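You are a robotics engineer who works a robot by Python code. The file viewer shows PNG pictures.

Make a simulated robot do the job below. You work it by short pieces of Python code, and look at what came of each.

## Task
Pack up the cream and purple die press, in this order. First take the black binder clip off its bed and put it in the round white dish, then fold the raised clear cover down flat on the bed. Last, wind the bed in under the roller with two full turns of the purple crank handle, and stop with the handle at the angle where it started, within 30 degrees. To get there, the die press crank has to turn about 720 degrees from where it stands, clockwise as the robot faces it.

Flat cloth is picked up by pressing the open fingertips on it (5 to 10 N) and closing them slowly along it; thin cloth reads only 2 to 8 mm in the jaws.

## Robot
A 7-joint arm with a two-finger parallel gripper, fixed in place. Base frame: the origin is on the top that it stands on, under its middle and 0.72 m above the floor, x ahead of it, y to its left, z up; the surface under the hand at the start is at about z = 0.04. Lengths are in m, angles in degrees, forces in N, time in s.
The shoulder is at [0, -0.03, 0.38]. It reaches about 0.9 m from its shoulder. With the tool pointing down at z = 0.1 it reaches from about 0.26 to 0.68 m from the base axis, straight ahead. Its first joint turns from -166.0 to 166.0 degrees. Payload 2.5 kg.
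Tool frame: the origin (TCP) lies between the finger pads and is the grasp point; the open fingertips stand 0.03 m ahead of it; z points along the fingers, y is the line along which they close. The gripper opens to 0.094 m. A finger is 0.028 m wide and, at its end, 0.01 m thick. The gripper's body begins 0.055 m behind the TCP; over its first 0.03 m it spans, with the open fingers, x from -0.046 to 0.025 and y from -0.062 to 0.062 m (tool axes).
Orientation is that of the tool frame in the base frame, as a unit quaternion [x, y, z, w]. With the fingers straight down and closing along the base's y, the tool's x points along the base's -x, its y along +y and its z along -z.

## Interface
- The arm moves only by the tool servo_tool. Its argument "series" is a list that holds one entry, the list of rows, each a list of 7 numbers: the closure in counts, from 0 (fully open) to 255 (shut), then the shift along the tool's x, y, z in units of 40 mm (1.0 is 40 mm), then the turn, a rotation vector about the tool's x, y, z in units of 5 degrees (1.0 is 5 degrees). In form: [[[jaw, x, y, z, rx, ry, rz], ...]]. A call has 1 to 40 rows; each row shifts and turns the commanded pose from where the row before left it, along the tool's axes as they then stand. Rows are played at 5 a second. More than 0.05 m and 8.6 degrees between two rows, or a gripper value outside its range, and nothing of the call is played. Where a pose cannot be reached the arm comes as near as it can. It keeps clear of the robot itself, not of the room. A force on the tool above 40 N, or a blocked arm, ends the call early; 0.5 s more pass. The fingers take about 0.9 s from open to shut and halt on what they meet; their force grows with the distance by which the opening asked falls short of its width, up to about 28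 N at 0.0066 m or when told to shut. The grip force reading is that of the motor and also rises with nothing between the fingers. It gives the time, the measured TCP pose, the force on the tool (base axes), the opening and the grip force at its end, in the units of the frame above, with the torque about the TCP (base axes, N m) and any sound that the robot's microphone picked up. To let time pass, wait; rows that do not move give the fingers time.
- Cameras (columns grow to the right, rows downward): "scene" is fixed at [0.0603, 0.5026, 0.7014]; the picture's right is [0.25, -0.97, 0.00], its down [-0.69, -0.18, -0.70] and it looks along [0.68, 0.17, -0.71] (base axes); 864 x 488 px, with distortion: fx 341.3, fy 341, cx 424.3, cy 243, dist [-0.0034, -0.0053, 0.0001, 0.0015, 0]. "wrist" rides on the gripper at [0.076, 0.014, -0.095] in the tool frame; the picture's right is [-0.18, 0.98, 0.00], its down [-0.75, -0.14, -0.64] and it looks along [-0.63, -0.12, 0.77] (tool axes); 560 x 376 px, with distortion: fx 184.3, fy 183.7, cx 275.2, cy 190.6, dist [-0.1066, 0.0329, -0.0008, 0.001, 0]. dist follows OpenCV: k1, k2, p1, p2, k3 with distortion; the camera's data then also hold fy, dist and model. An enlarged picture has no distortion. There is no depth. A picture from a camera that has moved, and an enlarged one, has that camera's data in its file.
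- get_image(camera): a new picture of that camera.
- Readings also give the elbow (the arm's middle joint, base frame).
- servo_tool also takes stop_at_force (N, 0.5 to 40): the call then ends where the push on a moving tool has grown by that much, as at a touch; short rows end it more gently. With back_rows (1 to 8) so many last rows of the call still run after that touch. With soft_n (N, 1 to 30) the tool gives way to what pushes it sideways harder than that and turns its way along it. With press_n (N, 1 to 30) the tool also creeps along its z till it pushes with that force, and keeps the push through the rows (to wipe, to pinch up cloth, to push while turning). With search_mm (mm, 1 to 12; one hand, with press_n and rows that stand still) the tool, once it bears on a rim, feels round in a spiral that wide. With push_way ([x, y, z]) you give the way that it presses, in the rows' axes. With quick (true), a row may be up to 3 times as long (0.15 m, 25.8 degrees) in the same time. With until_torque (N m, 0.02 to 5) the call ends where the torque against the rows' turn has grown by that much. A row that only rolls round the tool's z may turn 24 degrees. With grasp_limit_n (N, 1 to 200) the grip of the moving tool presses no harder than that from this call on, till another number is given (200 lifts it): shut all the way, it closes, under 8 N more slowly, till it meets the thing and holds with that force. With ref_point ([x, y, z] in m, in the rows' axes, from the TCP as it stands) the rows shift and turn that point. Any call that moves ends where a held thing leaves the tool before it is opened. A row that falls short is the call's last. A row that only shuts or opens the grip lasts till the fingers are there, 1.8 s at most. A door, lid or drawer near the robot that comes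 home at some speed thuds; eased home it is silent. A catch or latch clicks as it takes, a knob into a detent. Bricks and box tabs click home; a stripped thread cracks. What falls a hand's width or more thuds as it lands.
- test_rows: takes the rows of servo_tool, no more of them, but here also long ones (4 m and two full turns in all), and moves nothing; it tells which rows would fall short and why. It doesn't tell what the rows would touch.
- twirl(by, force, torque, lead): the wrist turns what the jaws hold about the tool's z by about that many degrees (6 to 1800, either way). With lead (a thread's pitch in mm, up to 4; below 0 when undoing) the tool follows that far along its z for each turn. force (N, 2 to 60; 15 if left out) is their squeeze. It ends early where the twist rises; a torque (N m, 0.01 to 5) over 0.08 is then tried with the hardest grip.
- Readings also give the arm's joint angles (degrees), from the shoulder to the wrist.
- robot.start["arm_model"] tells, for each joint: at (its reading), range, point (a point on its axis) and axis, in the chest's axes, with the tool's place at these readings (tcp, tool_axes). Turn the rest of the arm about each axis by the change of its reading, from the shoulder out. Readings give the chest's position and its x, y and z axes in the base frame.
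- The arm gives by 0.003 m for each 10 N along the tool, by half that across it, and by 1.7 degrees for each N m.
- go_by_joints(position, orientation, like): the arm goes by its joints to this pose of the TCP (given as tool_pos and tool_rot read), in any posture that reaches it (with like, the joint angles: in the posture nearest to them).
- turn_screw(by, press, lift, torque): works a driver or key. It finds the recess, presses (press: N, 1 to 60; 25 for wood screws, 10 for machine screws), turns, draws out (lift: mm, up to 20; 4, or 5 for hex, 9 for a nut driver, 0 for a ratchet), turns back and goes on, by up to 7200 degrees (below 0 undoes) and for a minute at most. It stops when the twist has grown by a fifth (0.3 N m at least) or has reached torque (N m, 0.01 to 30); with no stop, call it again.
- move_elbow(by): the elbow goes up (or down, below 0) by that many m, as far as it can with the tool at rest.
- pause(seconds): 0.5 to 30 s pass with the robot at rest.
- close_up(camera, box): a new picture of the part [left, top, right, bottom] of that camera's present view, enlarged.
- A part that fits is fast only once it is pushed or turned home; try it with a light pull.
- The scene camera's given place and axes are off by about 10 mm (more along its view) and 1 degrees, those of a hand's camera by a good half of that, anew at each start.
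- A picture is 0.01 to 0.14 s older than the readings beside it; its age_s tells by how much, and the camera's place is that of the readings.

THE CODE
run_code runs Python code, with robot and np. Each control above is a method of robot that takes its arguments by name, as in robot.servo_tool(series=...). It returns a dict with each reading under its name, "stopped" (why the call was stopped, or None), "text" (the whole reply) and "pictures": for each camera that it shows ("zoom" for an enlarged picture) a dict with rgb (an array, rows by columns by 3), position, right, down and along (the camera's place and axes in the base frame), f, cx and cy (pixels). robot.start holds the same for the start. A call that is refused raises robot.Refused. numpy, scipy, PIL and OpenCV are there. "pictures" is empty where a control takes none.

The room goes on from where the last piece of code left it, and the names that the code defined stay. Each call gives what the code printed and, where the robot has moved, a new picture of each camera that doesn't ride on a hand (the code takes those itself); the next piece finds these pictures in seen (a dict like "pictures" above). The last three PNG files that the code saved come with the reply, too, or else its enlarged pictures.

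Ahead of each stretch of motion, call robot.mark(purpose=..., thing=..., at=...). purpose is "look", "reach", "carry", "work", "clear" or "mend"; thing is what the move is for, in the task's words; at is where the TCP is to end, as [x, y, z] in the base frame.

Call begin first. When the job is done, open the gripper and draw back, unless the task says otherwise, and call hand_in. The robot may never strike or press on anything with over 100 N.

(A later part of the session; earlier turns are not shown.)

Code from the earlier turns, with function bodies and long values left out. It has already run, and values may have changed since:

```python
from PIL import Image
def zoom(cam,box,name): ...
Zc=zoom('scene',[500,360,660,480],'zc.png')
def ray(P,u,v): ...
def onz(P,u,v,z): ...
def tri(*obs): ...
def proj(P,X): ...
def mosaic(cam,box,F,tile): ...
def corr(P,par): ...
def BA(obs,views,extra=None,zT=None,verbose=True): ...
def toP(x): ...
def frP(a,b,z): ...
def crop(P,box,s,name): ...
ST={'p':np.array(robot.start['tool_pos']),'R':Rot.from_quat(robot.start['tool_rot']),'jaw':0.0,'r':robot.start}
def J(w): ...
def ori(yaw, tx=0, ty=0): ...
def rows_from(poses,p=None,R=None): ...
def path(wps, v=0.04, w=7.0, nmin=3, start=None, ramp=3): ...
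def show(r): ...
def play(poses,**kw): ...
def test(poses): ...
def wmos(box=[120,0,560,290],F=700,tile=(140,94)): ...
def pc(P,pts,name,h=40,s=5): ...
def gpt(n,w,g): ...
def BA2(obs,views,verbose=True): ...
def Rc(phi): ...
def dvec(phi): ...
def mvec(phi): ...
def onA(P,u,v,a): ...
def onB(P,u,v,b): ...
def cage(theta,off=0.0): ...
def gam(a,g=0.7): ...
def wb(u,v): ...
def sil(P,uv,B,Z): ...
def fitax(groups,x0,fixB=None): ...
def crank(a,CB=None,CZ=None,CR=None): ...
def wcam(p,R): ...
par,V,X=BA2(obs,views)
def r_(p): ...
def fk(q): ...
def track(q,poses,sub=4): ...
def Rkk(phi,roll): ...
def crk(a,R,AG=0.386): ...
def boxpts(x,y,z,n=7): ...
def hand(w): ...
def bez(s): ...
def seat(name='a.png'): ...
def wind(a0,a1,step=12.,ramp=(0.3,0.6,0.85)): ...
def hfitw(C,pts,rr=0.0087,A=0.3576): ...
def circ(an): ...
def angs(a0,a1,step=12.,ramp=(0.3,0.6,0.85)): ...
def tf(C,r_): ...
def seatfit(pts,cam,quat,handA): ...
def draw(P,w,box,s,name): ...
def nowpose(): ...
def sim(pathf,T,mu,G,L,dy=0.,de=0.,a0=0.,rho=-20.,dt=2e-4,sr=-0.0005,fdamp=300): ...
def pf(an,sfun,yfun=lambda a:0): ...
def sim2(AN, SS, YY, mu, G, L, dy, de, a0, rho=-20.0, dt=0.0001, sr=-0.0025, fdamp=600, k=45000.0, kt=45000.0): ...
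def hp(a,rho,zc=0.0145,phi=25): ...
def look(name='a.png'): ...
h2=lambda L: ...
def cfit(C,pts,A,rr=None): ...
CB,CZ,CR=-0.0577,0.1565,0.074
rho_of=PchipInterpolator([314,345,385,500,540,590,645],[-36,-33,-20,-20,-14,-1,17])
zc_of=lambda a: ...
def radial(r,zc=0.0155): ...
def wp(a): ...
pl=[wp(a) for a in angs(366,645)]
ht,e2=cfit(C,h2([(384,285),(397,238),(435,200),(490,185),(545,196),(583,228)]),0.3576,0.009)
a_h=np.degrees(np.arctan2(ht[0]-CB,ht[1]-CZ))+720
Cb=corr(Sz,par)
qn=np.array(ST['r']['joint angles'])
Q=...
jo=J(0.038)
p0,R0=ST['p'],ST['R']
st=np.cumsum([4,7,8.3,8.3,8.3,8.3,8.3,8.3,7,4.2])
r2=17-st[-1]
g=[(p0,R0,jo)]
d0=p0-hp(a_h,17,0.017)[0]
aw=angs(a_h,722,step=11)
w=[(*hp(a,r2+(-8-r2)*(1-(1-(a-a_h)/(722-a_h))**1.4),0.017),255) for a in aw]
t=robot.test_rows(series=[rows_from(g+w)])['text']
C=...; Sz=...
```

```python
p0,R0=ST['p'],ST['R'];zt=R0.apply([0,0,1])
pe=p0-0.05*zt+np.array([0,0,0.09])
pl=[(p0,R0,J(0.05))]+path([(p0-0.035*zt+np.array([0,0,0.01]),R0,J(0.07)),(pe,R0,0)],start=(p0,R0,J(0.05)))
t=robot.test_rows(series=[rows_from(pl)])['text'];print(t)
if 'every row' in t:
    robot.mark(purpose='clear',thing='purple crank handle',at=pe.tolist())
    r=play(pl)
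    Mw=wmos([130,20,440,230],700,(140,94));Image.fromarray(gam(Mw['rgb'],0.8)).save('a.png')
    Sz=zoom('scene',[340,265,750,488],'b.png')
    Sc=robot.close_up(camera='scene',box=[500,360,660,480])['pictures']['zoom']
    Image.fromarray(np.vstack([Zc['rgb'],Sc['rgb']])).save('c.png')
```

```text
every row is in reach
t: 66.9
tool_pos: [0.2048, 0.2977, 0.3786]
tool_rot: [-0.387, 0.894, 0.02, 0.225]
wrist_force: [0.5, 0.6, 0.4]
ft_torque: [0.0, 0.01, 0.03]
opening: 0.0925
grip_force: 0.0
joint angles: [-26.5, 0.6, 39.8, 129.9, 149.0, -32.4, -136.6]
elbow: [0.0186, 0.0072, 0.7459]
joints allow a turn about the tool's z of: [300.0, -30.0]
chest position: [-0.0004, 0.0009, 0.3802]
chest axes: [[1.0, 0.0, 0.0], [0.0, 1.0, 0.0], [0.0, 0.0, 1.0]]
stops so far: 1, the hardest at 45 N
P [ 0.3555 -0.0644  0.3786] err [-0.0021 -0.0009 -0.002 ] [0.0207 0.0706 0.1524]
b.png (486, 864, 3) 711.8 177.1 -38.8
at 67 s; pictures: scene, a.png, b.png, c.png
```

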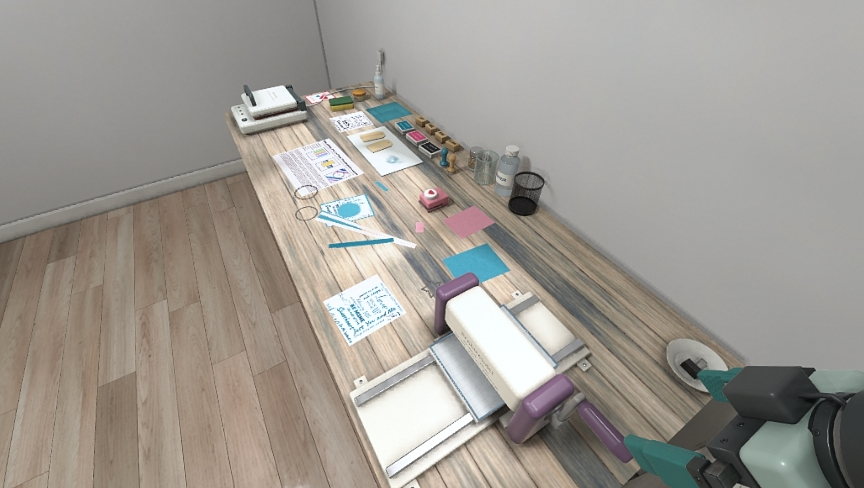

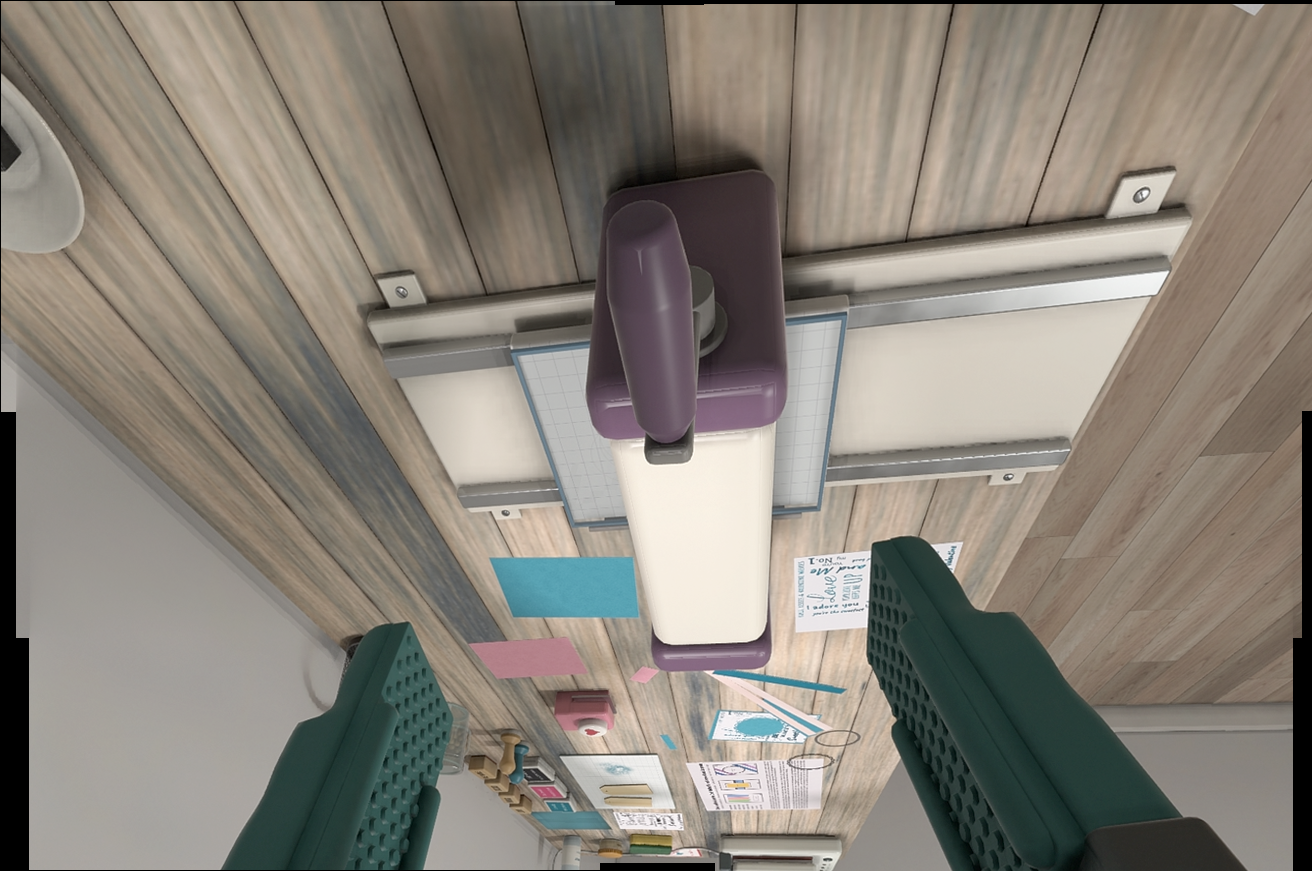

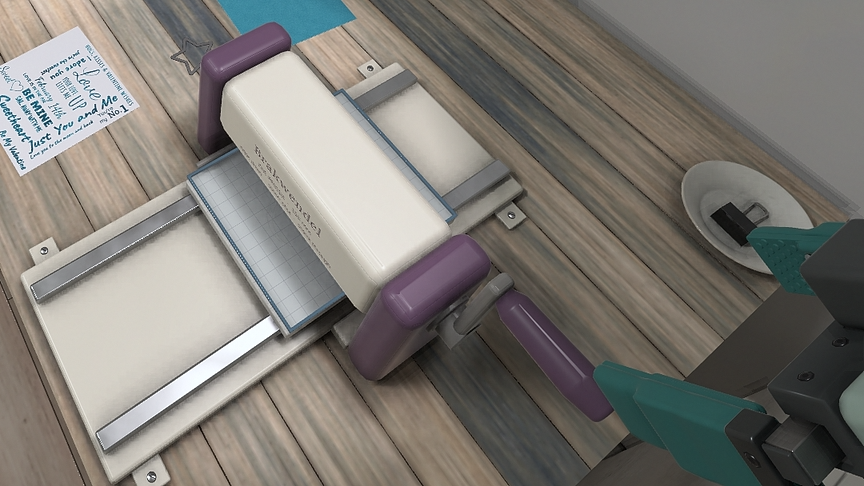

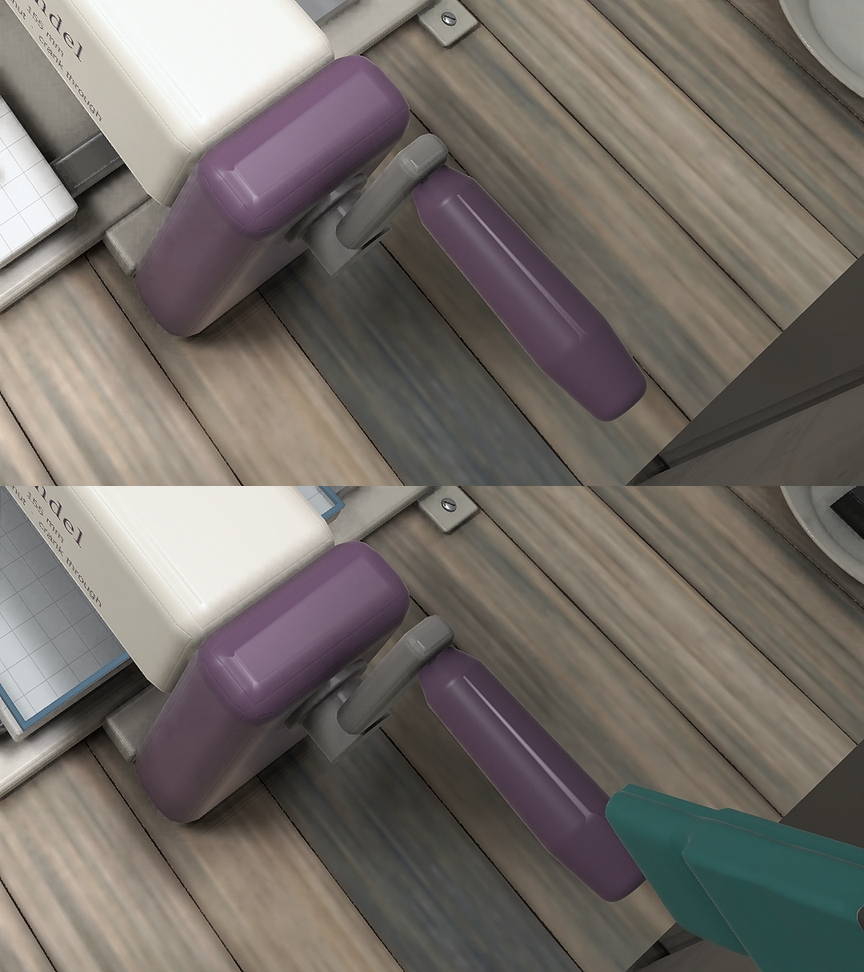

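Request:
hand_in()

```text
Handed in.
```

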